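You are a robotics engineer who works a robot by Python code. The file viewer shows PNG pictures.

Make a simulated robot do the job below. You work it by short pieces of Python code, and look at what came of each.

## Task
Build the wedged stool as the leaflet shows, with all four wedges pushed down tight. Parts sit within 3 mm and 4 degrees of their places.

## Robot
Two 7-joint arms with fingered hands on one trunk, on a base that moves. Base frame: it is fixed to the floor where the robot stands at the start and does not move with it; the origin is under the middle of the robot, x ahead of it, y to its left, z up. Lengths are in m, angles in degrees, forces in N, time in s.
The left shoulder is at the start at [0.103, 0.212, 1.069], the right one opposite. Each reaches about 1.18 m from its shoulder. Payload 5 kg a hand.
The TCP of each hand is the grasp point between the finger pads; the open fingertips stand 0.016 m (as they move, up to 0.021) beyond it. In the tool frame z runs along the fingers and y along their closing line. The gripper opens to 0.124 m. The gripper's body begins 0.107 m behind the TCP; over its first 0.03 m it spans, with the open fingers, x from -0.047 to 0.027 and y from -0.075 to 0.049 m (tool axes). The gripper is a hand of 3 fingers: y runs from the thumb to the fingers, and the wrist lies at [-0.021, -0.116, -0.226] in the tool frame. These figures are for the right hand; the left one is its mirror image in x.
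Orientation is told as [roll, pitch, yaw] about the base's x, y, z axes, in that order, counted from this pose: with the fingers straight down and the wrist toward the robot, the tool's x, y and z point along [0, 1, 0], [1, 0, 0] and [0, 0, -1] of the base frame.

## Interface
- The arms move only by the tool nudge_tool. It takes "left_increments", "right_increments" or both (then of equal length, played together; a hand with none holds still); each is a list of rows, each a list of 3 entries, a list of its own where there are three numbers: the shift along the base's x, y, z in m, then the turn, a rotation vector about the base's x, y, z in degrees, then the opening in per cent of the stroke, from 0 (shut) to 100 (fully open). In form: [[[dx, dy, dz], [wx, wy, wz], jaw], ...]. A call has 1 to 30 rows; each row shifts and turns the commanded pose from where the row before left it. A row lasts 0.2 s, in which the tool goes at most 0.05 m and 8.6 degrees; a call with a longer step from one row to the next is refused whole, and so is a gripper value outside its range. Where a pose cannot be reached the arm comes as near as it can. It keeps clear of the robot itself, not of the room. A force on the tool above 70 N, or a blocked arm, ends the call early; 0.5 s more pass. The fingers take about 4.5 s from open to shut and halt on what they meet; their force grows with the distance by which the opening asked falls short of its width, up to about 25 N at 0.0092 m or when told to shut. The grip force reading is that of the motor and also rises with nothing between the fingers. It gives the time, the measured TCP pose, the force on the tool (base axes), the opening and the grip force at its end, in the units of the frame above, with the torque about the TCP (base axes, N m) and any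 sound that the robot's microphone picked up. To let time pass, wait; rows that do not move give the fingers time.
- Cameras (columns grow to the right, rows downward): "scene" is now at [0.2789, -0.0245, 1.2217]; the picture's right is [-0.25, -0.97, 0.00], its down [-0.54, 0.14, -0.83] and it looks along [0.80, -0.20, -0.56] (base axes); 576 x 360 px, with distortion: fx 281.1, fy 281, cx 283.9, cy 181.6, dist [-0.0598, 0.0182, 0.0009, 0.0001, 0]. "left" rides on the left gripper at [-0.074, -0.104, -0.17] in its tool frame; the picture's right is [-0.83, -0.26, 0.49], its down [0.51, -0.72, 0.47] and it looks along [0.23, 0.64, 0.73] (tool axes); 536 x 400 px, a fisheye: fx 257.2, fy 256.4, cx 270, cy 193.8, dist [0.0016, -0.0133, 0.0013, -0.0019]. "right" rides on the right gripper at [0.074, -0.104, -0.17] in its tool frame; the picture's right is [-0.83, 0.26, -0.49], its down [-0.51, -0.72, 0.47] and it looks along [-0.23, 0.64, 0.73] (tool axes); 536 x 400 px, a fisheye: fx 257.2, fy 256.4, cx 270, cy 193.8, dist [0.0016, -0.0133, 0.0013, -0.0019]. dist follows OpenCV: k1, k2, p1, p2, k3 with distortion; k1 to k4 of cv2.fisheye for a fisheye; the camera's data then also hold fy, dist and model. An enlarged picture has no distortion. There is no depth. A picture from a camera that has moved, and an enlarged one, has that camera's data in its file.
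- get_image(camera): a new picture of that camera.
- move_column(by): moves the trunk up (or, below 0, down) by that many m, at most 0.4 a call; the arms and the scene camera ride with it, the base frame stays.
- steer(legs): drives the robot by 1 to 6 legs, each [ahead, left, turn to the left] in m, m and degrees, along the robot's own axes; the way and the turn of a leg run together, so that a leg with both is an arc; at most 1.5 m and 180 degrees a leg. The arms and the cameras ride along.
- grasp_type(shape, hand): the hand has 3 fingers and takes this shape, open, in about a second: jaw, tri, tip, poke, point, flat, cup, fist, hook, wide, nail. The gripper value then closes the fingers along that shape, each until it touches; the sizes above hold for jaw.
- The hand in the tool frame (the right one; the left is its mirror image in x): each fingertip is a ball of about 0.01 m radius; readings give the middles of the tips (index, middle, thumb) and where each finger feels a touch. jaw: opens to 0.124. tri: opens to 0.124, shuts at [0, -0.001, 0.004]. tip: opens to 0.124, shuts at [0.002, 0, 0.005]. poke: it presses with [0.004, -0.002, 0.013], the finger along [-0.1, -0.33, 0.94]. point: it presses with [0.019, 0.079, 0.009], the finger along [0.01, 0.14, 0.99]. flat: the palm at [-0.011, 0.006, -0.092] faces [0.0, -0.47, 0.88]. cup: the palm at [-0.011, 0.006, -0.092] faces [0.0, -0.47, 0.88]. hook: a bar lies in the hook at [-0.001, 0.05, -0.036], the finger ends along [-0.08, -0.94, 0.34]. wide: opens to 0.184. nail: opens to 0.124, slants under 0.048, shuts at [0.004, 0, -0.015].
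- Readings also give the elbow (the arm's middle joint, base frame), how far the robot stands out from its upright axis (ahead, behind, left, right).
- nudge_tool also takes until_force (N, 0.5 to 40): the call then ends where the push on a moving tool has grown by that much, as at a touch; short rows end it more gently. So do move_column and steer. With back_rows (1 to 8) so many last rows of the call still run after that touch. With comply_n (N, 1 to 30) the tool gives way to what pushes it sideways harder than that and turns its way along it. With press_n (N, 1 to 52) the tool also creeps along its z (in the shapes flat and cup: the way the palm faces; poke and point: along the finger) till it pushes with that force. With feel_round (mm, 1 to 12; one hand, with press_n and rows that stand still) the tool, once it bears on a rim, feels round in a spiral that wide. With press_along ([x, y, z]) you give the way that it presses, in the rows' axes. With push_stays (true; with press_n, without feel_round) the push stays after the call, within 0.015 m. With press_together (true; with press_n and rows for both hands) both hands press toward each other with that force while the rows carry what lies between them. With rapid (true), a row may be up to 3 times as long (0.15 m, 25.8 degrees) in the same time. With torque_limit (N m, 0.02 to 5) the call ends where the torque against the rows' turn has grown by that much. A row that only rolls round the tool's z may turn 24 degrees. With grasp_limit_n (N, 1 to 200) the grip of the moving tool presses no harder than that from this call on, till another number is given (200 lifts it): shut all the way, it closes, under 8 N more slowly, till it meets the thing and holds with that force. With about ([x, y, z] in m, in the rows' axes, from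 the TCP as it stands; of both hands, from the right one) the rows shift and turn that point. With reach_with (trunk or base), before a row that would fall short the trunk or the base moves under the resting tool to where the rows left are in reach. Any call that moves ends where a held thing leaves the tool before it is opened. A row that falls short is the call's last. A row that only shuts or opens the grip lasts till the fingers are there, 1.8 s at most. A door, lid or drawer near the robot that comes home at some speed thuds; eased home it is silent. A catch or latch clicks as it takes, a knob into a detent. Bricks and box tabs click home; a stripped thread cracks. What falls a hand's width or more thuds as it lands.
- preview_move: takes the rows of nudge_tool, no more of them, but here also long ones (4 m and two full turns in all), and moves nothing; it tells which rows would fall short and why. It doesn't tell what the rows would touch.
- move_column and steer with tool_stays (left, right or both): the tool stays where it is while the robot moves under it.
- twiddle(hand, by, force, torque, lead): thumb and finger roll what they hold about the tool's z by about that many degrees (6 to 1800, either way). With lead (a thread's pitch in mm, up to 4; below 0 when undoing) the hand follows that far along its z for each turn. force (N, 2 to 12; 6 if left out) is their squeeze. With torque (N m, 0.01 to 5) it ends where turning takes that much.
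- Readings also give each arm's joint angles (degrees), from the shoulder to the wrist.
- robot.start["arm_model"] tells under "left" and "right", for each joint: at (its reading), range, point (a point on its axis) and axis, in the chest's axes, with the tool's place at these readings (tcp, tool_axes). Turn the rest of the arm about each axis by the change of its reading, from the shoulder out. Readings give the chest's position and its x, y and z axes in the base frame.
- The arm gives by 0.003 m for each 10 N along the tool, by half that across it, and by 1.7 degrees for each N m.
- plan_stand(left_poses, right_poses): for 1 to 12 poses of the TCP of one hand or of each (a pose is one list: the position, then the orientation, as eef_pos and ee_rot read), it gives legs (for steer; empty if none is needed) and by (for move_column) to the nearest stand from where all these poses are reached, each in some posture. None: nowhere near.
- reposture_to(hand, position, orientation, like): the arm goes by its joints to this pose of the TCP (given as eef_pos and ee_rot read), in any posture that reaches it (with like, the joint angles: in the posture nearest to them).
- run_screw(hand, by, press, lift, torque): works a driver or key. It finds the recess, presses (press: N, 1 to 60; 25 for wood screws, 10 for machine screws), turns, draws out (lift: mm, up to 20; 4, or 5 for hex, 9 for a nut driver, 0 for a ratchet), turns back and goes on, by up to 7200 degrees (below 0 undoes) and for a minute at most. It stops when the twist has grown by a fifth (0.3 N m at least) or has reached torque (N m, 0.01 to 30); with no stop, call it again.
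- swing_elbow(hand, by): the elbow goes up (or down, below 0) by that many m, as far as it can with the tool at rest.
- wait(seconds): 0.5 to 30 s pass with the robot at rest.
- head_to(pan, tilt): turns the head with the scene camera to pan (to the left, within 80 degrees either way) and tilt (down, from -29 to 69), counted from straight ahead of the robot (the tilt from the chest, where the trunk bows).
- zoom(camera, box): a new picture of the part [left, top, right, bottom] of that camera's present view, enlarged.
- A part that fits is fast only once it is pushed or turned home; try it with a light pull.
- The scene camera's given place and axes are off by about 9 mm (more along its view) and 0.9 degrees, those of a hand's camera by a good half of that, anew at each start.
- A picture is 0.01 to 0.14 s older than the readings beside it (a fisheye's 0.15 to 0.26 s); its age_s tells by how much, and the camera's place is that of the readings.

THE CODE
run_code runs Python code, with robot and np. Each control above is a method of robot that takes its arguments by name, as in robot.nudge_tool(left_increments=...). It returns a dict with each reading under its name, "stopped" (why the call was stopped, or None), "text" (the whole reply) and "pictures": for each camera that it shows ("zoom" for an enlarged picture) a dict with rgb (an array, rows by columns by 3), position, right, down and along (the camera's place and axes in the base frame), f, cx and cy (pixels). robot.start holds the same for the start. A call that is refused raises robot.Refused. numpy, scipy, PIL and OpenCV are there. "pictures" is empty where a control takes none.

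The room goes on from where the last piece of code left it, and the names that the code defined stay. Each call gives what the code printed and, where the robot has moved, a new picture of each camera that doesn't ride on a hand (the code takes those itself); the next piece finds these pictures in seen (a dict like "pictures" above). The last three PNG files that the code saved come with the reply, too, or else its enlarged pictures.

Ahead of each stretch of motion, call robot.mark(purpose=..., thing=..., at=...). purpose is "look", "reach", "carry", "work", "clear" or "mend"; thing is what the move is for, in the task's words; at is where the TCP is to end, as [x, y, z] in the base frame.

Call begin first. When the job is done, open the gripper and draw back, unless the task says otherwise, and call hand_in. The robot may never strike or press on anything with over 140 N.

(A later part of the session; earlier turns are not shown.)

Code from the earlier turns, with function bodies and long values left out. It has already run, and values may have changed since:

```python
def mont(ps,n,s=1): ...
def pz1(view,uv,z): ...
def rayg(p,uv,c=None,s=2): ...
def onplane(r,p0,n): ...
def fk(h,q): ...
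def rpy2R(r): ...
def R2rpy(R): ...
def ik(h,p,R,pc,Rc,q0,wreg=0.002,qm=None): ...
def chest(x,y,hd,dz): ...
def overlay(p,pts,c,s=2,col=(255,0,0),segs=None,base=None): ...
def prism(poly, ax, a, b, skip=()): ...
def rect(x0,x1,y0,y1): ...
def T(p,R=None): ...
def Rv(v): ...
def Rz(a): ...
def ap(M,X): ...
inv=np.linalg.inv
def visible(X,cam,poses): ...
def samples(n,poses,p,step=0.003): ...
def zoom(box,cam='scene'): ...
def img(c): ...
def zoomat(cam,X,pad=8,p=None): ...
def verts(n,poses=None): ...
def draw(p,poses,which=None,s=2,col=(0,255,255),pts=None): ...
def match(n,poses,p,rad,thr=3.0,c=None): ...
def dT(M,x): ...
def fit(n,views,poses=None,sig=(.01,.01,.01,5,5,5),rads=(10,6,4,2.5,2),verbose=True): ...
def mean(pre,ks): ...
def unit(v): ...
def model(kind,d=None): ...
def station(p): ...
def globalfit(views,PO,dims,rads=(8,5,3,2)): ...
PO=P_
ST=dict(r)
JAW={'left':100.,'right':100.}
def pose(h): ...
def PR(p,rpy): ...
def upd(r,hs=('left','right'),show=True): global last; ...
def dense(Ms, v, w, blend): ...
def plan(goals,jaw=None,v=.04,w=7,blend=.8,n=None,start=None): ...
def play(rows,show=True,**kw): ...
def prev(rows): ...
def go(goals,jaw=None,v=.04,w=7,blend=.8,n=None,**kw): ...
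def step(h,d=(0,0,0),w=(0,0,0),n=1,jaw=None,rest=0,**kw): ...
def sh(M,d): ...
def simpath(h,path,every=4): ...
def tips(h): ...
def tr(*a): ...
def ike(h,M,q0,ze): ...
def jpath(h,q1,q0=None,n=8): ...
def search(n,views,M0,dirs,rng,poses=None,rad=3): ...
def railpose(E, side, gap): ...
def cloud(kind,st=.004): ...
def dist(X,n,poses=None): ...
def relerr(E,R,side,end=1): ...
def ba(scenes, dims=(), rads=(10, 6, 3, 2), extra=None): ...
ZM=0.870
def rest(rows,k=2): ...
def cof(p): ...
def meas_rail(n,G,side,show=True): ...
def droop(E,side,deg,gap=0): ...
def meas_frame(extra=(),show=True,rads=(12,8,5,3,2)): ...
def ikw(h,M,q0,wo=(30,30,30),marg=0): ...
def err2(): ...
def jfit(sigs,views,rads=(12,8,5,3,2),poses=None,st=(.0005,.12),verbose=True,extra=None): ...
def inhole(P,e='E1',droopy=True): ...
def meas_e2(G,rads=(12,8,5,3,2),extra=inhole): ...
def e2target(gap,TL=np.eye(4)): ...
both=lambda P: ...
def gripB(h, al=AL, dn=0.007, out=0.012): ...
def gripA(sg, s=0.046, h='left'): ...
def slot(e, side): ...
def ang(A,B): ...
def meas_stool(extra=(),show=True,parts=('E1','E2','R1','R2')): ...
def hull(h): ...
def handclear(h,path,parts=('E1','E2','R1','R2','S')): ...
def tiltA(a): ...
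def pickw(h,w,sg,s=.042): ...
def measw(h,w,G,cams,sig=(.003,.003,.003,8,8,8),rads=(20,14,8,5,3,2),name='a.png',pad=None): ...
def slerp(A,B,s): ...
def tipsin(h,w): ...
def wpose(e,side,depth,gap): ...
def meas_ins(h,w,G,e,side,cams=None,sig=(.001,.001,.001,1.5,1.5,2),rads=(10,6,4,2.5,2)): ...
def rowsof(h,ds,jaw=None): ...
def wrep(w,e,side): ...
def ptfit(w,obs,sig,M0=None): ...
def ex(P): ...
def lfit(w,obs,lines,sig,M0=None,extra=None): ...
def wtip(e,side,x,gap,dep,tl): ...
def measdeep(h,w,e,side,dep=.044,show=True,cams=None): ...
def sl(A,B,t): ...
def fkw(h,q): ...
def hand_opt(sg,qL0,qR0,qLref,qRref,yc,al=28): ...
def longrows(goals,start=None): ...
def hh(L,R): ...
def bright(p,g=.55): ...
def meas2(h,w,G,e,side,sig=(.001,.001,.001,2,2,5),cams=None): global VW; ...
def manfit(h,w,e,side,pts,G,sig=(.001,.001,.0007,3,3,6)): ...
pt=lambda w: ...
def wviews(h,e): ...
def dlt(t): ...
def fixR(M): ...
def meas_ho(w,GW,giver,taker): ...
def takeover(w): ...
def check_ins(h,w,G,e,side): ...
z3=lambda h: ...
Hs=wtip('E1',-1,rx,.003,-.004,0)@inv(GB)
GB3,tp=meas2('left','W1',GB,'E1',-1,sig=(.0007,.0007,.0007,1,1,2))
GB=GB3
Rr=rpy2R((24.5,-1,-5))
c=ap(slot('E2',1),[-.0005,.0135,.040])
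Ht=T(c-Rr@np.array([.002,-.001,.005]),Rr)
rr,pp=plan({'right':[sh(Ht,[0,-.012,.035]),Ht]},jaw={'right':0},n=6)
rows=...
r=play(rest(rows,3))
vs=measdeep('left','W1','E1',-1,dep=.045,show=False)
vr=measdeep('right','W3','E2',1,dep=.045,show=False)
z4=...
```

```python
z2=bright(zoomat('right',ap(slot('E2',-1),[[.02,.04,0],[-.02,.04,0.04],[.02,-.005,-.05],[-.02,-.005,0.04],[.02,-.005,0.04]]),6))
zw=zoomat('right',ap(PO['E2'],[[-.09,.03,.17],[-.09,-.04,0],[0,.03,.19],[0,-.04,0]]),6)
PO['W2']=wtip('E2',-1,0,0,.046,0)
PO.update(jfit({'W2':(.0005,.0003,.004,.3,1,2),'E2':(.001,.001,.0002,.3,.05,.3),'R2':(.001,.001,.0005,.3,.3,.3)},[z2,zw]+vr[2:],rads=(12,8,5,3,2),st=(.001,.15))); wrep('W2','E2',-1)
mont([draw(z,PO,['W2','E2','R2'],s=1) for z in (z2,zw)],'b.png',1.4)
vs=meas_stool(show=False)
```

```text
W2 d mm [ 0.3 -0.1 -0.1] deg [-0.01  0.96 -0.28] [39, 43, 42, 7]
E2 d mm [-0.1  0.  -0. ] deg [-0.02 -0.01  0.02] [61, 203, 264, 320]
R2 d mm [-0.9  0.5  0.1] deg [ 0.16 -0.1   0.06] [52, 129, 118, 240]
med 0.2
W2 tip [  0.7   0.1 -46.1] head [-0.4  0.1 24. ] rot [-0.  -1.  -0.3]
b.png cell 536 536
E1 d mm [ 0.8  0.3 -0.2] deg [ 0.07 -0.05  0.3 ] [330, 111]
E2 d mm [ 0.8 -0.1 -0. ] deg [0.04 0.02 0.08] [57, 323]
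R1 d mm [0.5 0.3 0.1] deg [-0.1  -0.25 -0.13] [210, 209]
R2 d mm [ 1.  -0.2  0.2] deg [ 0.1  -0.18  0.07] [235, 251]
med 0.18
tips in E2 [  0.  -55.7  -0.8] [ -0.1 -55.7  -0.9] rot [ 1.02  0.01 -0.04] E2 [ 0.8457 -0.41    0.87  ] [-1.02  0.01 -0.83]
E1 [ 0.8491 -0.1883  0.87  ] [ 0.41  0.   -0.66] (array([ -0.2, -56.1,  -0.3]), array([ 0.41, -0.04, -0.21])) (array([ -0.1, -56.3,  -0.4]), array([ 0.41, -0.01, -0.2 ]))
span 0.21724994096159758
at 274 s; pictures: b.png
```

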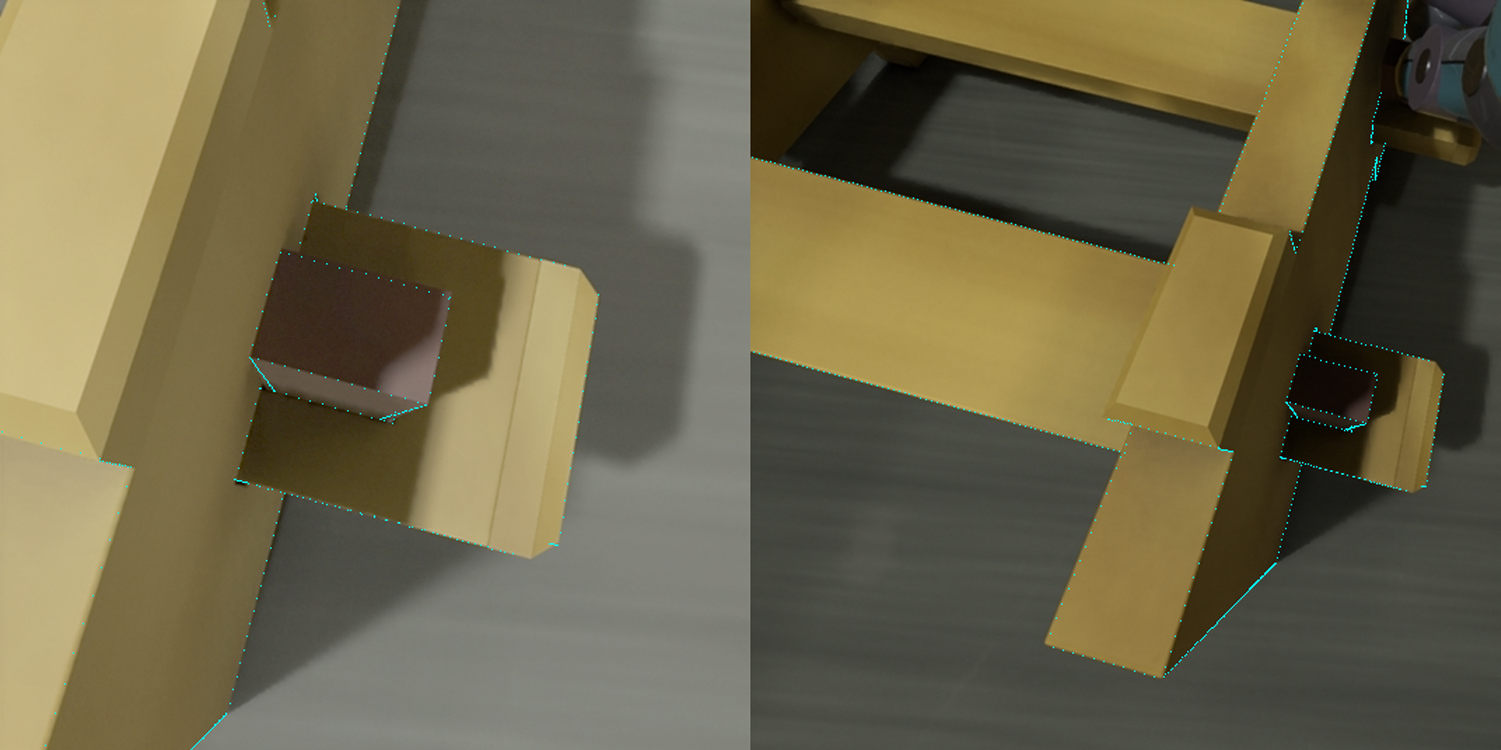

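```python
r=play({'left':[[[-.0005,-.0015,0],[0,0,0],0.],[[0,0,-.002],[0,0,0],0.],[[0,0,-.002],[0,0,0],0.]]},grasp_limit_n=200)
r=step('left',n=6,press_n=22,press_along=[0,-.08,-1])
print((ap(inv(slot('E1',-1)),tips('left')[[0,2]])*1000).round(1),[ap(inv(slot('E1',-1))@pose('left'),t)*1000 for t in ST['left_touch'] if t is not None])
r=play({'left':[[[0,.001,.009],[0,0,0],0.],[[0,.006,.012],[0,0,0],0.],[[0,.015,.012],[0,0,0],0.],[[0,.01,.006],[0,0,0],0.]]})
vs=meas_stool(show=False)
def wleft():
    zs=[bright(zoomat('scene',ap(slot('E1',sd),[[.02,.04,0],[-.02,.04,0.04],[.02,-.005,-.06],[-.02,-.005,-.06],[.02,-.005,0.04]]),4)) for sd in (1,-1)]
    PO['W4']=wtip('E1',1,0,0,.045,0); PO['W1']=wtip('E1',-1,0,0,.045,0)
    PO.update(jfit({'W4':(.0003,.0003,.004,.3,.7,2),'W1':(.0003,.0003,.004,.3,.7,2),'E1':(.001,.001,.0002,.3,.05,.3),'R1':(.001,.001,.0005,.3,.3,.3),'R2':(.001,.001,.0005,.3,.3,.3)},zs+[zoomat('scene',verts('E1'),6)],rads=(12,8,5,3,2),verbose=False)); wrep('W4','E1',1); wrep('W1','E1',-1)
    mont([draw(z,PO,['W1','W4','E1','R1','R2'],s=1) for z in zs],'a.png',1.4)
wleft()
```

```text
time_s: 274.8 | left_eef_pos: [0.8031, -0.1662, 0.9963] | left_ee_rot: [-25.2, 0.9, 5.2] | left_contact_force: [0.3, -0.5, 0.1] | left_moment: [-0.01, -0.03, -0.03] | left_finger_gap: 0.0001 | left_gripper_force: 9.8 | left_fingertips: [[-0.0037, 0.008, 0.0062], [0.0126, -0.0057, -0.057], [0.0004, -0.0097, 0.0032]] | left_joint angles: [80.8, 42.9, -80.5, 124.4, 36.1, -65.9, 93.4] | left_elbow: [0.5229, 0.352, 1.1757] | left joints allow a turn about the tool's z of: [50.0, -90.0]
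time_s: 276.6 | left_eef_pos: [0.8042, -0.1648, 0.9906] | left_ee_rot: [-25.8, 0.4, 5.3] | left_contact_force: [0.3, 2.1, 23.3] | left_mean force: [0.66, 1.55, 15.61] | left_moment: [-0.09, -0.02, 0.01] | left_finger_gap: 0.0001 | left_gripper_force: 4.8 | left_fingertips: [[-0.0048, 0.0019, 0.004], [0.0129, -0.0048, -0.0622], [0.0001, -0.0121, 0.004]] | left_touch: [[-0.0018, 0.001, 0.0094], -, -] | left_joint angles: [79.7, 42.9, -80.4, 124.0, 34.8, -65.0, 93.4] | left_elbow: [0.5171, 0.3511, 1.1711] | left joints allow a turn about the tool's z of: [50.0, -100.0]
[[  2.4   9.3  31. ]
 [-12.   12.2  28.9]] [array([ 1.4084,  9.5102, 24.8112])]
time_s: 277.9 | left_eef_pos: [0.8046, -0.1365, 1.0194] | left_ee_rot: [-25.2, 0.7, 5.2] | left_contact_force: [0.6, 0.5, 0.0] | left_moment: [-0.04, -0.01, 0.0] | left_finger_gap: 0.0001 | left_gripper_force: 3.0 | left_fingertips: [[-0.0039, 0.004, 0.0051], [0.0124, -0.005, -0.0577], [0.0012, -0.0124, 0.004]] | left_joint angles: [82.0, 46.5, -78.8, 125.8, 39.7, -65.1, 90.9] | left_elbow: [0.5042, 0.3762, 1.1944] | left joints allow a turn about the tool's z of: [50.0, -100.0]
E1 d mm [ 0.3  0.1 -0. ] deg [ 0.11 -0.    0.  ] [344, 128]
E2 d mm [ 0.3 -0.   0. ] deg [ 0.04 -0.   -0.02] [57, 321]
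R1 d mm [ 0.3 -0.1  0. ] deg [-0.   -0.01  0.01] [254, 219]
R2 d mm [ 0.3 -0.1 -0. ] deg [-0.   -0.01  0.  ] [239, 252]
med 0.17
tips in E2 [  0.  -55.6  -0.8] [ -0.1 -55.8  -0.9] rot [ 0.97  0.   -0.01] E2 [ 0.8461 -0.4101  0.87  ] [-0.97  0.01 -0.85]
E1 [ 0.8494 -0.1883  0.87  ] [ 0.52 -0.   -0.66] (array([ -0.3, -56.1,  -0.4]), array([ 0.52, -0.04, -0.21])) (array([ -0.1, -56.3,  -0.5]), array([ 0.52, -0.  , -0.2 ]))
span 0.21712255345839923
W4 tip [ -0.2   0.7 -43.6] head [ 0.1  0.4 26.5] rot [0.3 0.3 0.1]
W1 tip [  0.7   0.5 -46.9] head [ 0.1  0.3 23.2] rot [ 0.1 -0.5  0.4]
a.png cell 576 358
at 280 s; pictures: scene, a.png
```

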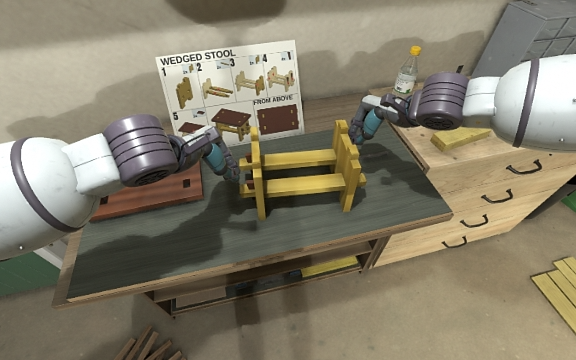

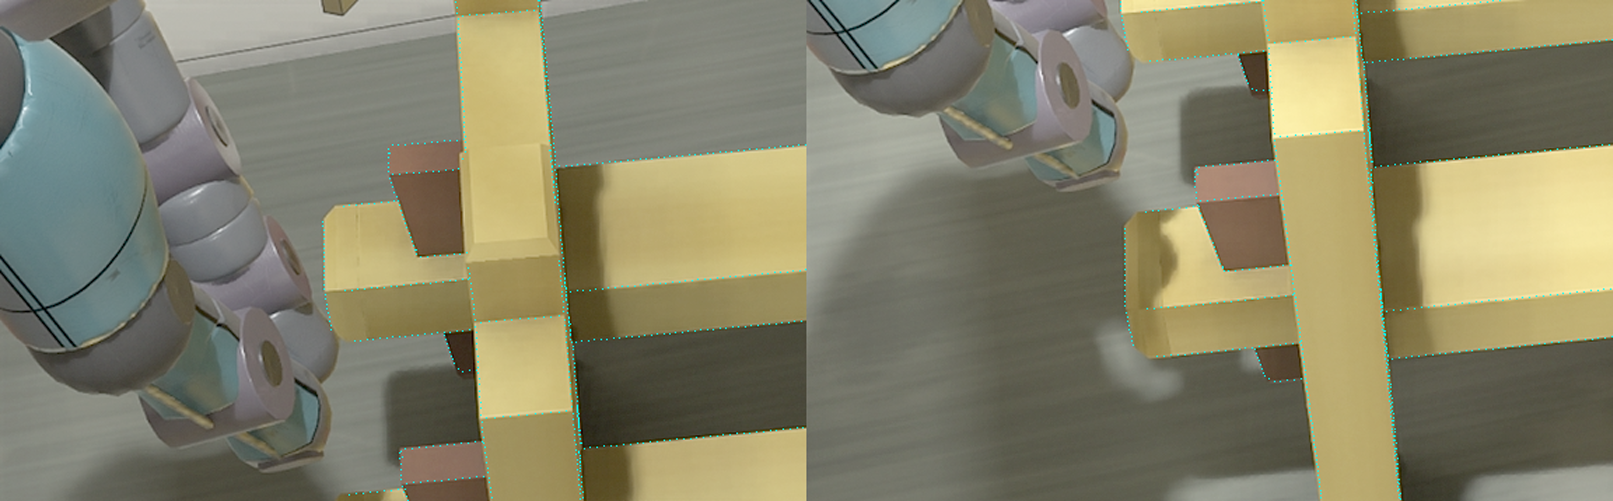

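```python
def hull2(h,a):
    s=1 if h=='right' else -1; o=[]
    for ch in ([(0,-.045,-.10,.022),(0,-a-.005,-.035,.015),(0,-a,.003,.0095)],[(0,.05,-.11,.02),(0,a+.01,-.05,.014),(0,a,.004,.009)],[(-.018*s,.05,-.1,.016),(-.016*s,.045,-.04,.014),(-.013*s,0,-.055,.01)]):
        ch=np.array(ch); o+=[ch[i]+(ch[i+1]-ch[i])*t for i in range(2) for t in np.linspace(0,1,6)]
    return np.r_[np.array(o),hull(h)[5:]]
def hc2(h,path,a,parts=('E1','E2','R1','R2','S','W1','W2','W3','W4')):
    Hh=hull2(h,a); return np.round([min(dist(ap(M,b[None,:3]),n)-b[3] for b in Hh for n in parts) for M in path],3)
def tipat(c,rpy): 
    R=rpy2R(rpy); return T(np.array(c)-R@np.array([0,-.001,.004]),R)
HF=tipat(ap(PO['E2'],[0,-.009-.009-.006,.015]),(45,0,-.85)); R0=pose('right'); L0=pose('left')
ys=np.degrees(np.arctan2(PO['S'][1,0],PO['S'][0,0]))
def seatgrip(Sp,h,out=0.,dz=0.):
    s=1 if h=='left' else -1; yw=np.degrees(np.arctan2(Sp[1,0],Sp[0,0]))
    return tipat(ap(Sp,[0,s*(.15+.009+out),dz]),(-s*10,0,yw))
SL=seatgrip(PO['S'],'left',.012); SR=seatgrip(PO['S'],'right',.012)
rows,path=plan({'right':[T([.875,-.505,1.0],sl(R0,HF,.4)),T([.848,-.49,.915],sl(R0,HF,1)),HF],'left':[T([.84,0,1.04],sl(L0,SL,.3)),sh(SL,[0,0,.08])]},jaw={'right':lambda s:0 if s<.15 else 86,'left':66},v=.035)
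print(len(rows['left']),hc2('right',path['right'],.062),hc2('left',path['left'],.05)); print([round(float((ap(M,hull2('right',.062)[:,:3])[:,2]-hull2('right',.062)[:,3]).min()-ZM),3) for M in path['right'][-3:]]); t=prev(rows)
print(SR[:3,3],hc2('right',[SR],.05),[ike('right',SR,ST['right_joint angles'],z) for z in (1.2,1.3)])
```

```text
15 [0.004 0.01  0.019 0.027 0.039 0.045 0.041 0.032 0.028 0.026 0.029 0.029 0.023 0.016 0.01  0.006] [0.029 0.04  0.061 0.09  0.116 0.126 0.121 0.113 0.106 0.099 0.091 0.084 0.077 0.07  0.065 0.065]
[0.014, 0.009, 0.006]
preview: every row is in reach
left fingertips at the last pose, as now bent (base frame): [[0.908, 0.295, 0.97], [0.896, 0.322, 1.031], [0.891, 0.298, 0.97]]
right fingertips at the last pose, as now bent (base frame): [[0.851, -0.428, 0.888], [0.842, -0.49, 0.923], [0.835, -0.435, 0.885]]
[ 0.946  -0.0444  0.8946] [0.012] [(array([  89.,   26.,  -94.,   94., -142.,   62.,  -95.]), np.float64(0.0), array([ 0.7 , -0.53,  1.2 ])), (array([ 104.,   22., -114.,   94., -137.,   52.,  -82.]), np.float64(0.0), array([ 0.73, -0.5 ,  1.3 ]))]
at 280 s; pictures: scene
```

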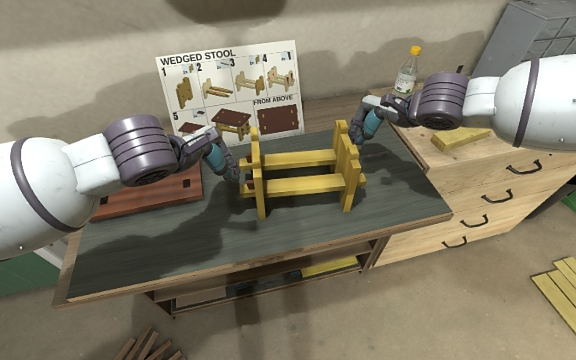

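```python
print(ap(PO['E1'],[0,-.024,.015]))
HF=tipat(ap(PO['E2'],[0,-.009-.009-.004,.016]),(45,0,-.85)); HFl=tipat(ap(PO['E1'],[0,-.009-.009-.004,.016]),(-45,0,-.66))
rows,path=plan({'right':[T([.875,-.505,1.0],sl(R0,HF,.4)),T([.848,-.49,.915],sl(R0,HF,1)),HF],'left':[T([.83,-.10,.995],sl(L0,HFl,.4)),T([.85,-.108,.915],sl(L0,HFl,1)),HFl]},jaw={'right':lambda s:0 if s<.15 else 86,'left':86},v=.03)
cl=hc2('left',path['left'],.062); print(len(rows['left']),hc2('right',path['right'],.062),cl); t=prev(rows)
if 'every row' in t and cl.min()>.002:
    robot.mark(purpose='reach',thing='feet of the two ends',at=[float(x) for x in HF[:3,3]])
    r=play(rest(rows,3))
    print(tipsin('left','E1'),tipsin('right','E2'))
```

```text
[ 0.8496 -0.1649  0.8852]
10 [0.004 0.013 0.023 0.041 0.042 0.029 0.026 0.03  0.019 0.01  0.004] [0.033 0.036 0.041 0.044 0.033 0.027 0.028 0.027 0.017 0.008 0.004]
preview: every row is in reach
left fingertips at the last pose, as now bent (base frame): [[0.855, -0.168, 0.888], [0.847, -0.109, 0.922], [0.838, -0.163, 0.885]]
right fingertips at the last pose, as now bent (base frame): [[0.851, -0.426, 0.889], [0.842, -0.488, 0.925], [0.835, -0.433, 0.886]]
time_s: 282.9 | left_eef_pos: [0.8503, -0.1602, 0.8885] | left_ee_rot: [-44.9, 0.1, -0.7] | left_contact_force: [-0.3, -0.2, 1.0] | left_mean force: [0.0, 0.0, 0.02] | left_moment: [0.02, 0.0, 0.02] | left_finger_gap: 0.1055 | left_gripper_force: 0.1 | left_fingertips: [[-0.0009, 0.0635, 0.0049], [0.013, -0.0038, -0.0572], [0.0004, -0.0649, 0.0039]] | left_joint angles: [67.2, 44.6, -78.1, 107.6, 38.8, -29.3, 83.4] | left_elbow: [0.4662, 0.3586, 1.1113] | right_eef_pos: [0.8475, -0.4328, 0.8887] | right_ee_rot: [44.8, 0.2, -0.9] | right_contact_force: [-0.5, -0.2, -1.0] | right_mean force: [-0.16, 0.41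, -0.12] | right_moment: [0.01, 0.0, 0.0] | right_finger_gap: 0.1067 | right_gripper_force: 0.1 | right_fingertips: [[-0.0002, 0.0635, 0.0051], [-0.013, -0.0045, -0.0574], [0.0003, -0.064, 0.0032]] | right_joint angles: [111.5, 72.3, -136.7, 109.2, -62.5, -6.7, -159.9] | right_elbow: [0.4763, -0.8316, 1.3232] | left joints allow a turn about the tool's z of: [360.0, -130.0] | right joints allow a turn about the tool's z of: [0.0, 0.0]
[[-64.1 -24.8  15.4]
 [ 64.3 -26.1  15.4]] [[ 65.3 -19.6  14.4]
 [-62.2 -20.5  16.5]]
at 283 s; pictures: scene
```

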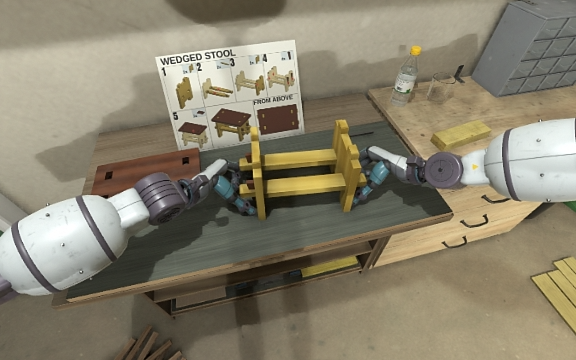

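```python
def feetpics():
    zs=[bright(zoomat('scene',[tips(h)[2]],12)) for h in ('left','right')]+[bright(zoomat(h,tips(h)[[0,2]],25)) for h in ('left','right')]
    mont([draw(z,PO,['E1','E2','R1','R2'],s=1,pts=np.r_[tips('left')[[0,2]],tips('right')[[0,2]]]) for z in zs],'a.png',1.4)
feetpics()
def wall(show=False):
    for h,e,ws in (('left','E1',(('W4',1),('W1',-1))),('right','E2',(('W3',1),('W2',-1)))):
        zs=[]
        for w,sd in ws:
            X=ap(slot(e,sd),[[.02,.04,0],[-.02,.04,0.04],[.02,-.005,-.06],[-.02,-.005,-.06],[.02,-.005,0.04]])
            for c in (h,'scene'):
                try: zs.append(bright(zoomat(c,X,4)))
                except Exception as ex_: pass
            PO[w]=wtip(e,sd,0,0,.045,0)
        PO.update(jfit({ws[0][0]:(.0003,.0003,.004,.3,.7,2),ws[1][0]:(.0003,.0003,.004,.3,.7,2),e:(.001,.001,.0002,.3,.05,.3),'R1':(.001,.001,.0005,.3,.3,.3),'R2':(.001,.001,.0005,.3,.3,.3)},zs+[zoomat('scene',verts(e),6),zoomat(h,verts(e),6)],rads=(12,8,5,3,2),st=(.001,.15),verbose=False))
        for w,sd in ws: wrep(w,e,sd)
        if show: mont([draw(z,PO,[ws[0][0],ws[1][0],e,'R1','R2'],s=1) for z in zs],h+'.png',1.2)
wall()
```

```text
a.png cell 576 536
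W4 tip [ -1.4   0.2 -44.3] head [-0.1  0.4 25.8] rot [-0.1  1.1 -0.7]
W1 tip [ -0.3   0.2 -46.5] head [-0.4  0.1 23.6] rot [ 0.1 -0.1  0.5]
W3 tip [ -0.1   0.3 -44.5] head [-0.4  0.3 25.6] rot [-0.  -0.3 -0.5]
W2 tip [  0.    0.1 -45.7] head [-0.2  0.1 24.5] rot [-0.  -0.2 -0.1]
at 283 s; pictures: a.png
```

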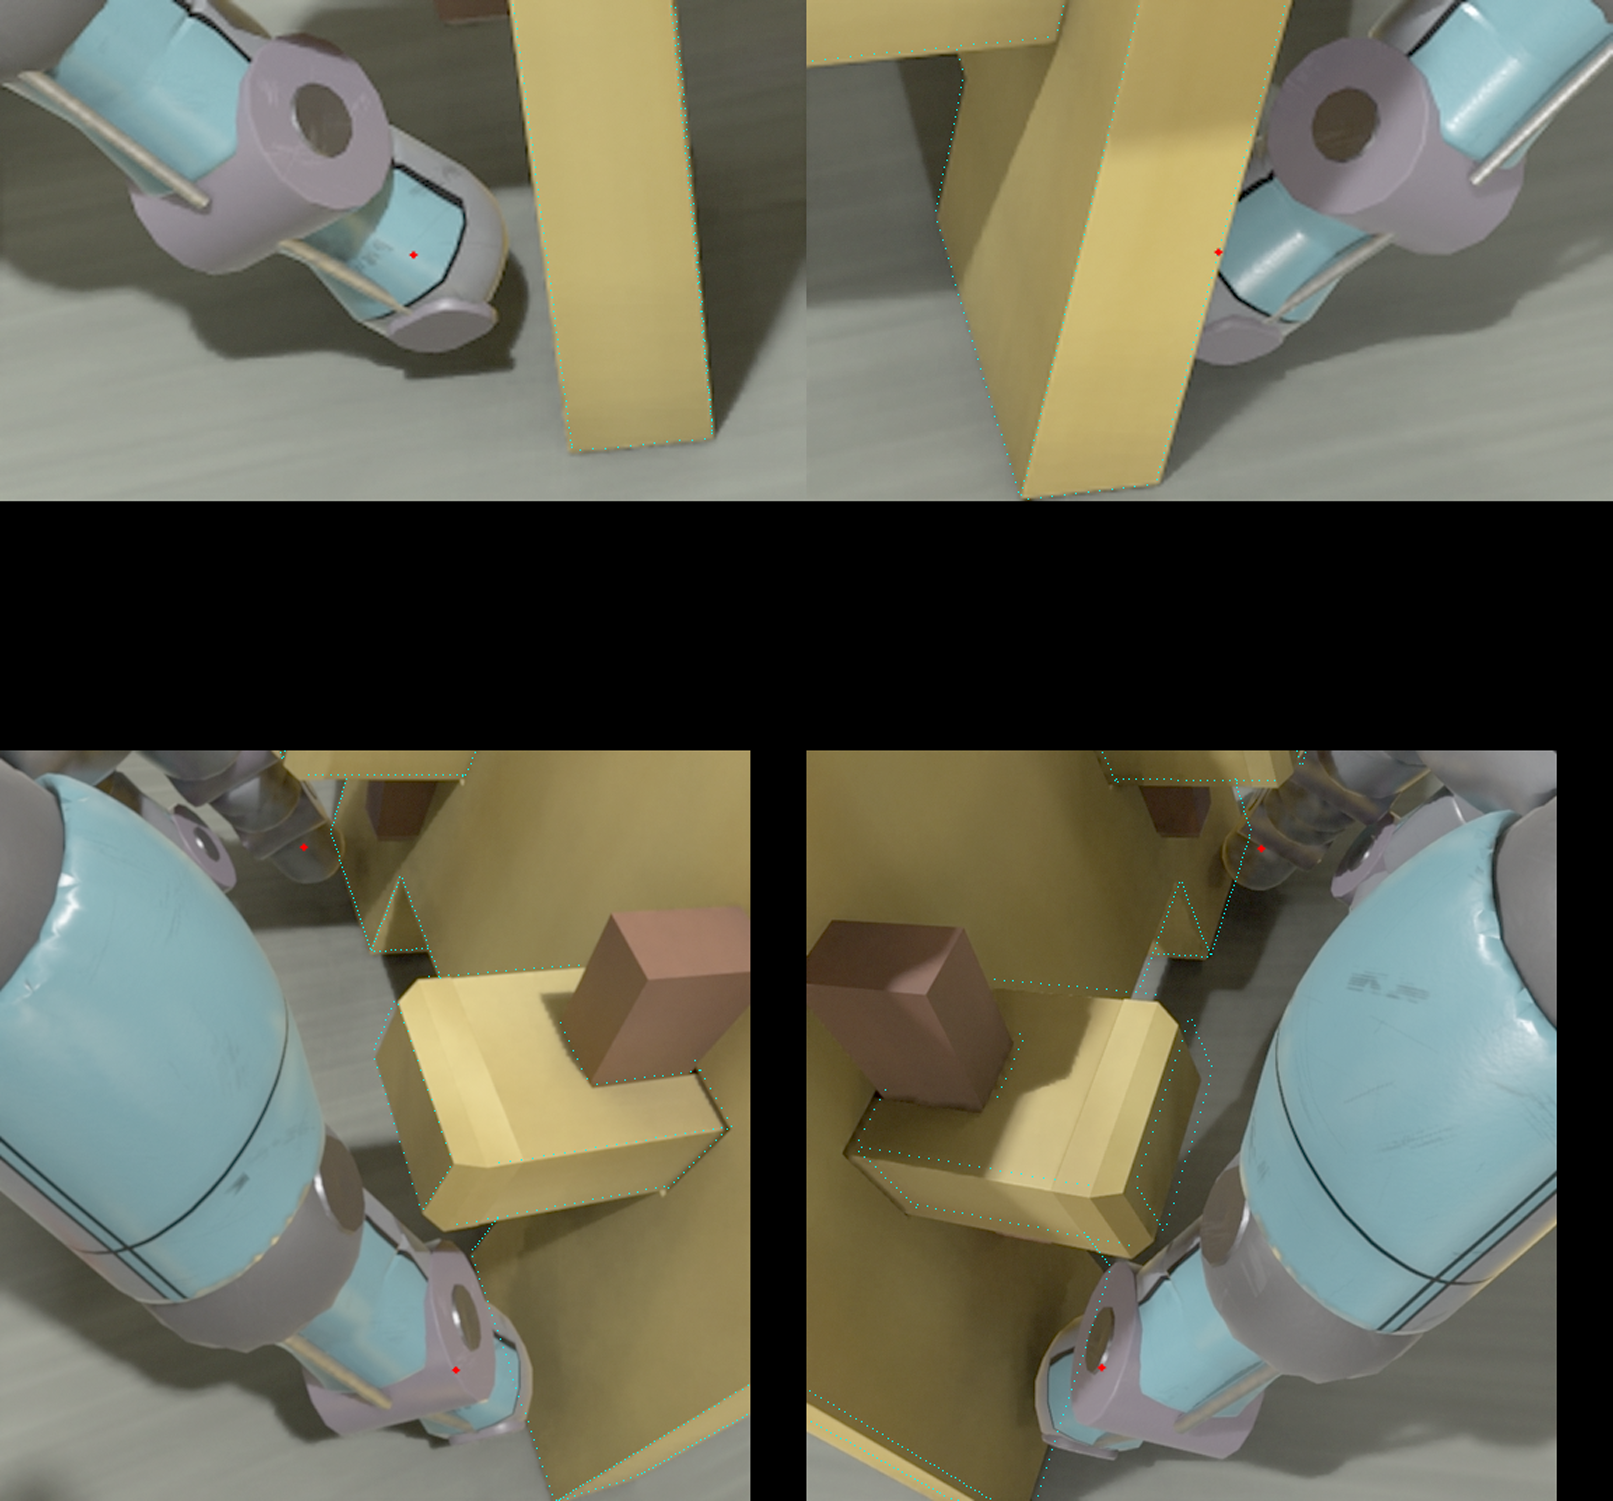

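```python
robot.mark(purpose='work',thing='feet of the two ends',at=[.8475,-.4286,.8887])
rows={'left':[[[0,-.003,0],[0,0,-.5],86.]]*2+[[[0,-.001,0],[0,0,0],86.]]*2,'right':[[[0,.0011,0],[0,0,.5],86.]]*2+[[[0,.001,0],[0,0,0],86.]]*2}
t=prev(rows); r=play(rest(rows,3))
vs=meas_stool(show=False); feetpics()
```

```text
preview: every row is in reach
left fingertips at the last pose, as now bent (base frame): [[0.913, -0.175, 0.886], [0.848, -0.12, 0.919], [0.785, -0.17, 0.886]]
right fingertips at the last pose, as now bent (base frame): [[0.91, -0.426, 0.885], [0.843, -0.479, 0.92], [0.783, -0.428, 0.886]]
time_s: 284.7 | left_eef_pos: [0.8507, -0.1672, 0.8898] | left_ee_rot: [-45.0, 0.1, -1.3] | left_contact_force: [1.2, 4.2, -0.2] | left_mean force: [0.2, 3.48, -0.04] | left_moment: [0.04, 0.0, 0.15] | left_finger_gap: 0.1104 | left_gripper_force: 11.2 | left_fingertips: [[0.0016, 0.057, 0.007], [0.0127, -0.0053, -0.0616], [0.0007, -0.0546, 0.0062]] | left_touch: [[-0.0044, 0.063, 0.0138], -, [-0.004, -0.0611, 0.0154]] | left_joint angles: [67.4, 44.0, -78.3, 107.2, 39.1, -29.3, 83.0] | left_elbow: [0.4715, 0.3563, 1.1082] | right_eef_pos: [0.8459, -0.4315, 0.8889] | right_ee_rot: [45.0, 0.3, -0.3] | right_contact_force: [-0.9, -3.0, -1.0] | right_mean force: [-0.61, -2.59, -0.58] | right_moment: [0.05, 0.01, -0.19] | right_finger_gap: 0.1063 | right_gripper_force: 0.1 | right_fingertips: [[-0.0011, 0.0624, 0.0044], [-0.013, -0.0045, -0.0574], [0.0003, -0.064, 0.0032]] | right_touch: [[0.0036, 0.0678, 0.0128], -, -] | right_joint angles: [110.5, 72.4, -135.4, 109.1, -63.6, -6.0, -159.2] | right_elbow: [0.4798, -0.8309, 1.3221] | left joints allow a turn about the tool's z of: [360.0, -130.0] | right joints allow a turn about the tool's z of: [0.0, 0.0]
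E1 d mm [-0.3  0.1  0.1] deg [0.19 0.01 0.28] [347, 127]
E2 d mm [ 0.5 -0.  -0.1] deg [ 0.36 -0.    0.08] [58, 317]
R1 d mm [ 0.5 -0.6  0. ] deg [-0.09 -0.18  0.08] [260, 219]
R2 d mm [ 0.4 -0.7  0.1] deg [ 0.02 -0.28  0.14] [238, 253]
med 0.15
tips in E2 [  0.1 -55.9  -0.5] [ -0.1 -55.9  -0.6] rot [ 0.62  0.01 -0.03] E2 [ 0.8462 -0.4099  0.87  ] [-0.62  0.   -0.74]
E1 [ 0.8492 -0.1889  0.87  ] [ 0.56 -0.   -0.71] (array([ -0.1, -56.3,  -0.4]), array([ 0.56, -0.04, -0.05])) (array([  0. , -56.4,  -0.6]), array([ 0.56, -0.01, -0.06]))
span 0.21731808178642514
a.png cell 576 536
at 285 s; pictures: scene, a.png
```

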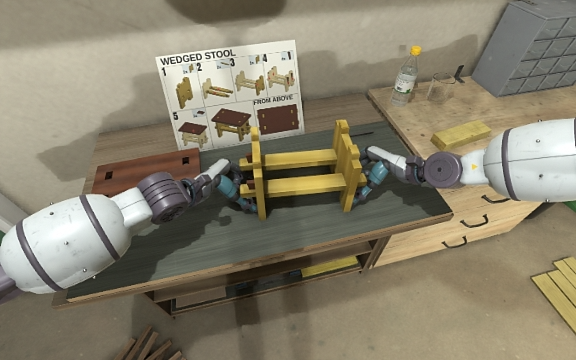

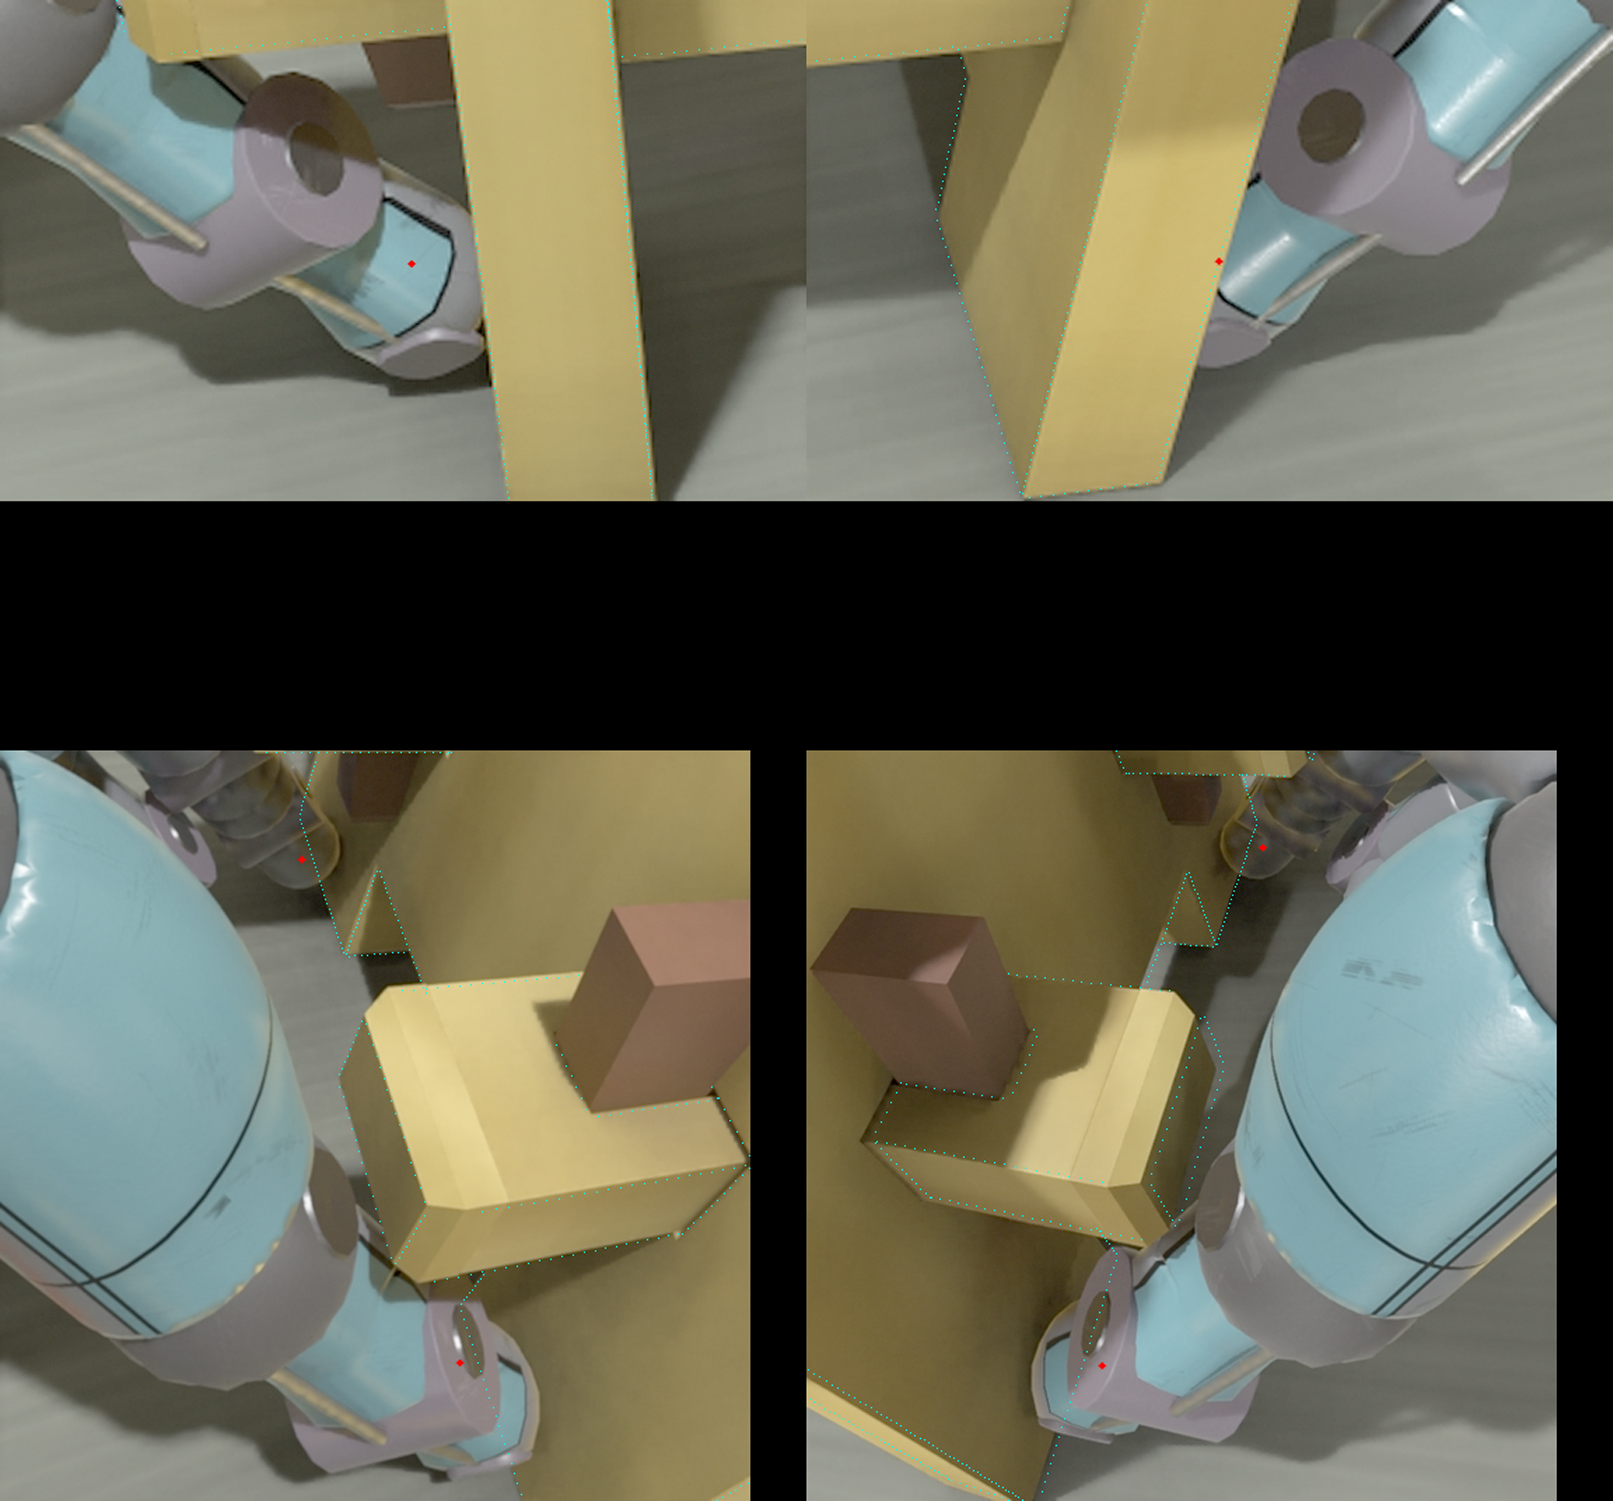

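```python
rows={'left':[[[0,-.001,0],[0,0,.2],86.]]*2,'right':[[[0,.00125,0],[0,0,-.3],86.]]*2}
r=play(rest(rows,3),grasp_limit_n=1)
vs=meas_stool(show=False)
```

```text
time_s: 286.2 | left_eef_pos: [0.8506, -0.1684, 0.8887] | left_ee_rot: [-45.2, 0.2, -0.9] | left_contact_force: [-1.4, 7.2, 0.5] | left_mean force: [-0.44, 6.18, 0.13] | left_moment: [0.0, 0.04, 0.15] | left_finger_gap: 0.1069 | left_gripper_force: 1.0 | left_fingertips: [[0.0012, 0.0607, 0.005], [0.0126, -0.0051, -0.0596], [0.0023, -0.0611, 0.0045]] | left_touch: [[-0.0032, 0.0679, 0.0143], -, [-0.0041, -0.0704, 0.0127]] | left_joint angles: [66.8, 43.8, -77.7, 107.3, 38.5, -29.5, 83.6] | left_elbow: [0.4691, 0.3508, 1.1031] | right_eef_pos: [0.847, -0.4303, 0.8889] | right_ee_rot: [45.0, 0.3, -0.8] | right_contact_force: [0.2, -7.0, -0.1] | right_mean force: [-0.35, -6.65, -0.07] | right_moment: [0.09, 0.06, -0.12] | right_finger_gap: 0.1103 | right_gripper_force: 0.6 | right_fingertips: [[-0.0011, 0.0624, 0.0044], [-0.0124, -0.0039, -0.0586], [-0.0009, -0.0648, 0.0044]] | right_touch: [[0.0046, 0.0688, 0.013], -, [0.005, -0.0692, 0.0124]] | right_joint angles: [111.9, 71.9, -137.2, 109.3, -61.9, -6.9, -160.0] | right_elbow: [0.4802, -0.832, 1.3237] | left joints allow a turn about the tool's z of: [360.0, -130.0] | right joints allow a turn about the tool's z of: [0.0, 0.0]
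E1 d mm [ 0.2 -0.6 -0. ] deg [-0.06 -0.    0.04] [346, 122]
E2 d mm [ 0.2  0.1 -0. ] deg [ 0.37 -0.01  0.03] [55, 323]
R1 d mm [ 0.2 -0.5  0. ] deg [-0.   -0.01  0.03] [259, 215]
R2 d mm [ 0.2 -0.5 -0. ] deg [-0.   -0.    0.01] [237, 253]
med 0.15
tips in E2 [  0.1 -56.   -0.1] [ -0.2 -56.   -0.3] rot [ 0.25  0.01 -0.06] E2 [ 0.8465 -0.4099  0.87  ] [-0.25 -0.   -0.71]
E1 [ 0.8493 -0.1895  0.87  ] [ 0.5  -0.   -0.67] (array([ -0.1, -56.3,  -0.4]), array([ 0.5 , -0.04, -0.06])) (array([  0. , -56.4,  -0.5]), array([ 0.5 , -0.01, -0.09]))
span 0.2180337734425351
at 286 s; pictures: scene, 1125_zoom.png, 1126_zoom.png
```

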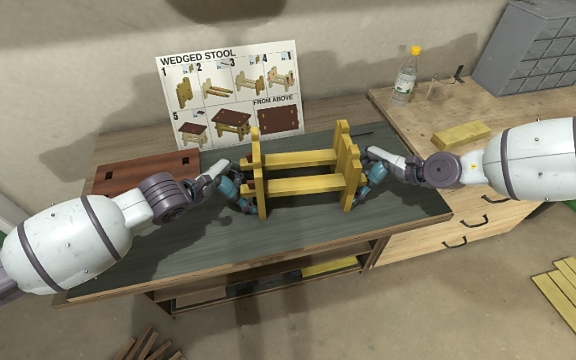

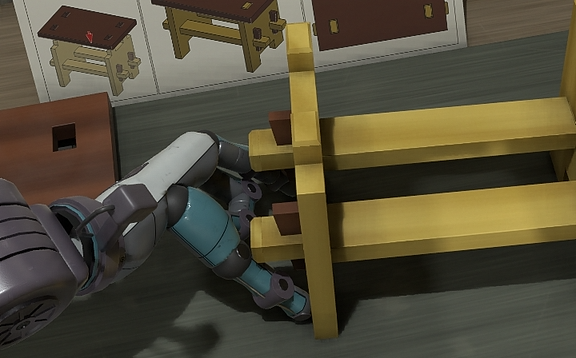

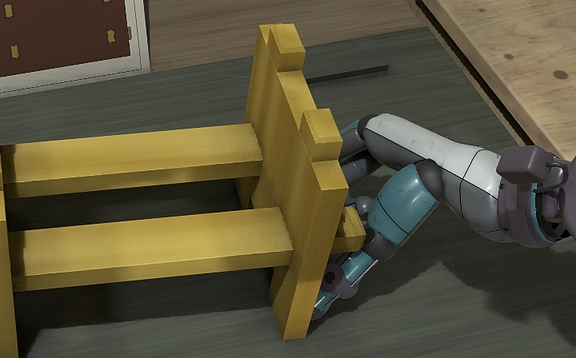

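```python
rows={'left':[[[0,-.00085,0],[0,0,.15],86.]]*2,'right':[[[0,.00085,0],[0,0,-.1],86.]]*2}
r=play(rest(rows,3))
vs=meas_stool()
```

```text
time_s: 287.3 | left_eef_pos: [0.8509, -0.1688, 0.8887] | left_ee_rot: [-45.2, 0.3, -0.6] | left_contact_force: [-1.2, 8.5, 1.0] | left_mean force: [-0.58, 9.2, 0.9] | left_moment: [-0.05, 0.05, 0.04] | left_finger_gap: 0.107 | left_gripper_force: 0.7 | left_fingertips: [[0.0012, 0.0607, 0.005], [0.0128, -0.0056, -0.0587], [0.0024, -0.0629, 0.0043]] | left_touch: [[-0.0029, 0.0677, 0.0136], -, [-0.003, -0.0709, 0.0136]] | left_joint angles: [66.5, 43.7, -77.4, 107.3, 38.0, -29.9, 84.0] | left_elbow: [0.4707, 0.3535, 1.1061] | right_eef_pos: [0.8471, -0.4301, 0.8888] | right_ee_rot: [45.0, 0.4, -0.9] | right_contact_force: [-0.2, -10.3, 1.4] | right_mean force: [-0.12, -10.35, 0.84] | right_moment: [0.16, 0.03, -0.2] | right_finger_gap: 0.1099 | right_gripper_force: 1.0 | right_fingertips: [[-0.0011, 0.0624, 0.0044], [-0.0132, -0.0037, -0.0593], [-0.0016, -0.0651, 0.004]] | right_touch: [[0.0027, 0.069, 0.0134], -, [0.0029, -0.0713, 0.0112]] | right_joint angles: [112.0, 71.8, -137.4, 109.4, -61.7, -7.2, -160.0] | right_elbow: [0.4819, -0.8288, 1.3251] | left joints allow a turn about the tool's z of: [360.0, -130.0] | right joints allow a turn about the tool's z of: [0.0, 0.0]
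E1 d mm [-0.  -0.1  0. ] deg [-0.04  0.    0.05] [344, 117]
E2 d mm [0. 0. 0.] deg [0.08 0.   0.01] [68, 320]
R1 d mm [ 0.  -0.1  0. ] deg [-0.    0.01  0.01] [267, 212]
R2 d mm [ 0.  -0.1  0. ] deg [-0.    0.01  0.01] [242, 252]
med 0.16
tips in E2 [  0.1 -56.   -0.1] [ -0.2 -56.   -0.3] rot [ 0.17  0.01 -0.06] E2 [ 0.8465 -0.4098  0.87  ] [-0.17  0.   -0.7 ]
E1 [ 0.8493 -0.1896  0.87  ] [ 0.46 -0.   -0.62] (array([ -0.2, -56.2,  -0.3]), array([ 0.47, -0.04, -0.1 ])) (array([ -0. , -56.4,  -0.5]), array([ 0.47, -0.01, -0.14]))
span 0.21824322372395277
a.png cell 576 358
at 287 s; pictures: scene, a.png
```

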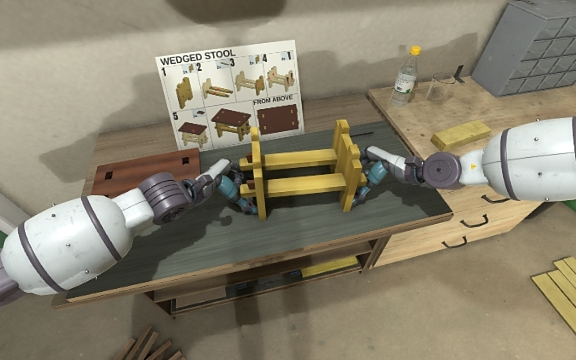

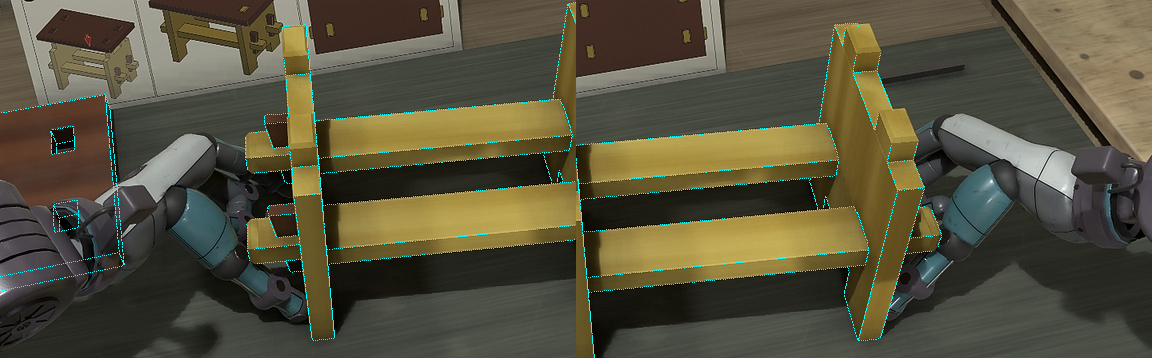

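```python
R0=pose('right'); L0=pose('left')
SL=seatgrip(PO['S'],'left',.014); SR=seatgrip(PO['S'],'right',.010)
rows,path=plan({'right':[sh(R0,[0,-.06,.03]),PR([.87,-.515,1.01],(32,0,-2)),PR([.88,-.46,1.14],(22,0,0)),PR([.93,-.10,1.14],(12,0,5)),sh(SR,[0,0,.13]),sh(SR,[0,0,.05])],
  'left':[sh(L0,[0,.06,.035]),PR([.87,-.02,1.0],(-33,0,2)),sh(SL,[0,-.04,.10]),sh(SL,[0,0,.05])]},jaw={'right':lambda s:86 if s<.15 else 70,'left':lambda s:86 if s<.15 else 70},v=.04)
print(len(rows['left']),hc2('right',path['right'],.06),hc2('left',path['left'],.06),min(hh(a,b) for a,b in zip(path['left'],path['right']))); t=prev(rows); simpath('right',path['right'],2)
```

```text
24 [-0.     0.007  0.018  0.026  0.036  0.061  0.071  0.059  0.067  0.075  0.072  0.079  0.101  0.114  0.09   0.075  0.074  0.086  0.099  0.096  0.1    0.1
  0.074  0.049  0.037] [0.    0.005 0.011 0.02  0.028 0.042 0.06  0.066 0.077 0.086 0.087 0.087 0.086 0.086 0.085 0.085 0.084 0.084 0.083 0.083 0.081 0.07  0.052 0.042 0.038] 0.189
preview: every row is in reach
left fingertips at the last pose, as now bent (base frame): [[0.963, 0.301, 0.939], [0.894, 0.316, 1.0], [0.839, 0.288, 0.94]]
right fingertips at the last pose, as now bent (base frame): [[1.008, -0.03, 0.939], [0.944, -0.061, 1.0], [0.881, -0.048, 0.94]]
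0 [ 112.   72. -137.  109.  -62.   -7. -160.] 0.0 elbow [ 0.48 -0.83  1.32] wrist [ 0.73 -0.6   1.03]
2 [ 122.   73. -147.  108.  -97.   -7. -124.] 0.01 elbow [ 0.47 -0.84  1.35] wrist [ 0.73 -0.64  1.05]
4 [ 133.   80. -146.  111.  -93.   10. -132.] 0.01 elbow [ 0.41 -0.86  1.35] wrist [ 0.74 -0.66  1.13]
6 [ 141.   82. -142.  115. -104.   27. -123.] 0.0 elbow [ 0.4  -0.86  1.36] wrist [ 0.75 -0.63  1.23]
8 [ 147.   78. -138.  119. -104.   38. -119.] 0.0 elbow [ 0.42 -0.85  1.4 ] wrist [ 0.76 -0.58  1.31]
10 [ 146.   69. -136.  120. -108.   41. -109.] 0.0 elbow [ 0.47 -0.82  1.44] wrist [ 0.77 -0.51  1.34]
12 [ 142.   58. -132.  120. -113.   42.  -97.] 0.0 elbow [ 0.54 -0.77  1.48] wrist [ 0.79 -0.42  1.35]
14 [ 139.   48. -129.  117. -115.   44.  -89.] 0.0 elbow [ 0.6 -0.7  1.5] wrist [ 0.8  -0.34  1.35]
16 [ 137.   37. -126.  113. -114.   47.  -85.] 0.0 elbow [ 0.64 -0.63  1.52] wrist [ 0.81 -0.25  1.35]
18 [ 134.   28. -124.  107. -113.   48.  -83.] 0.0 elbow [ 0.68 -0.55  1.52] wrist [ 0.82 -0.17  1.35]
20 [ 128.   22. -125.  102. -119.   47.  -80.] 0.0 elbow [ 0.7  -0.51  1.48] wrist [ 0.83 -0.14  1.28]
22 [ 121.   19. -126.   98. -125.   46.  -76.] 0.0 elbow [ 0.72 -0.48  1.43] wrist [ 0.84 -0.12  1.2 ]
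24 [ 117.   18. -126.   96. -129.   45.  -74.] 0.0 elbow [ 0.73 -0.47  1.4 ] wrist [ 0.84 -0.12  1.16]
at 287 s; pictures: scene
```

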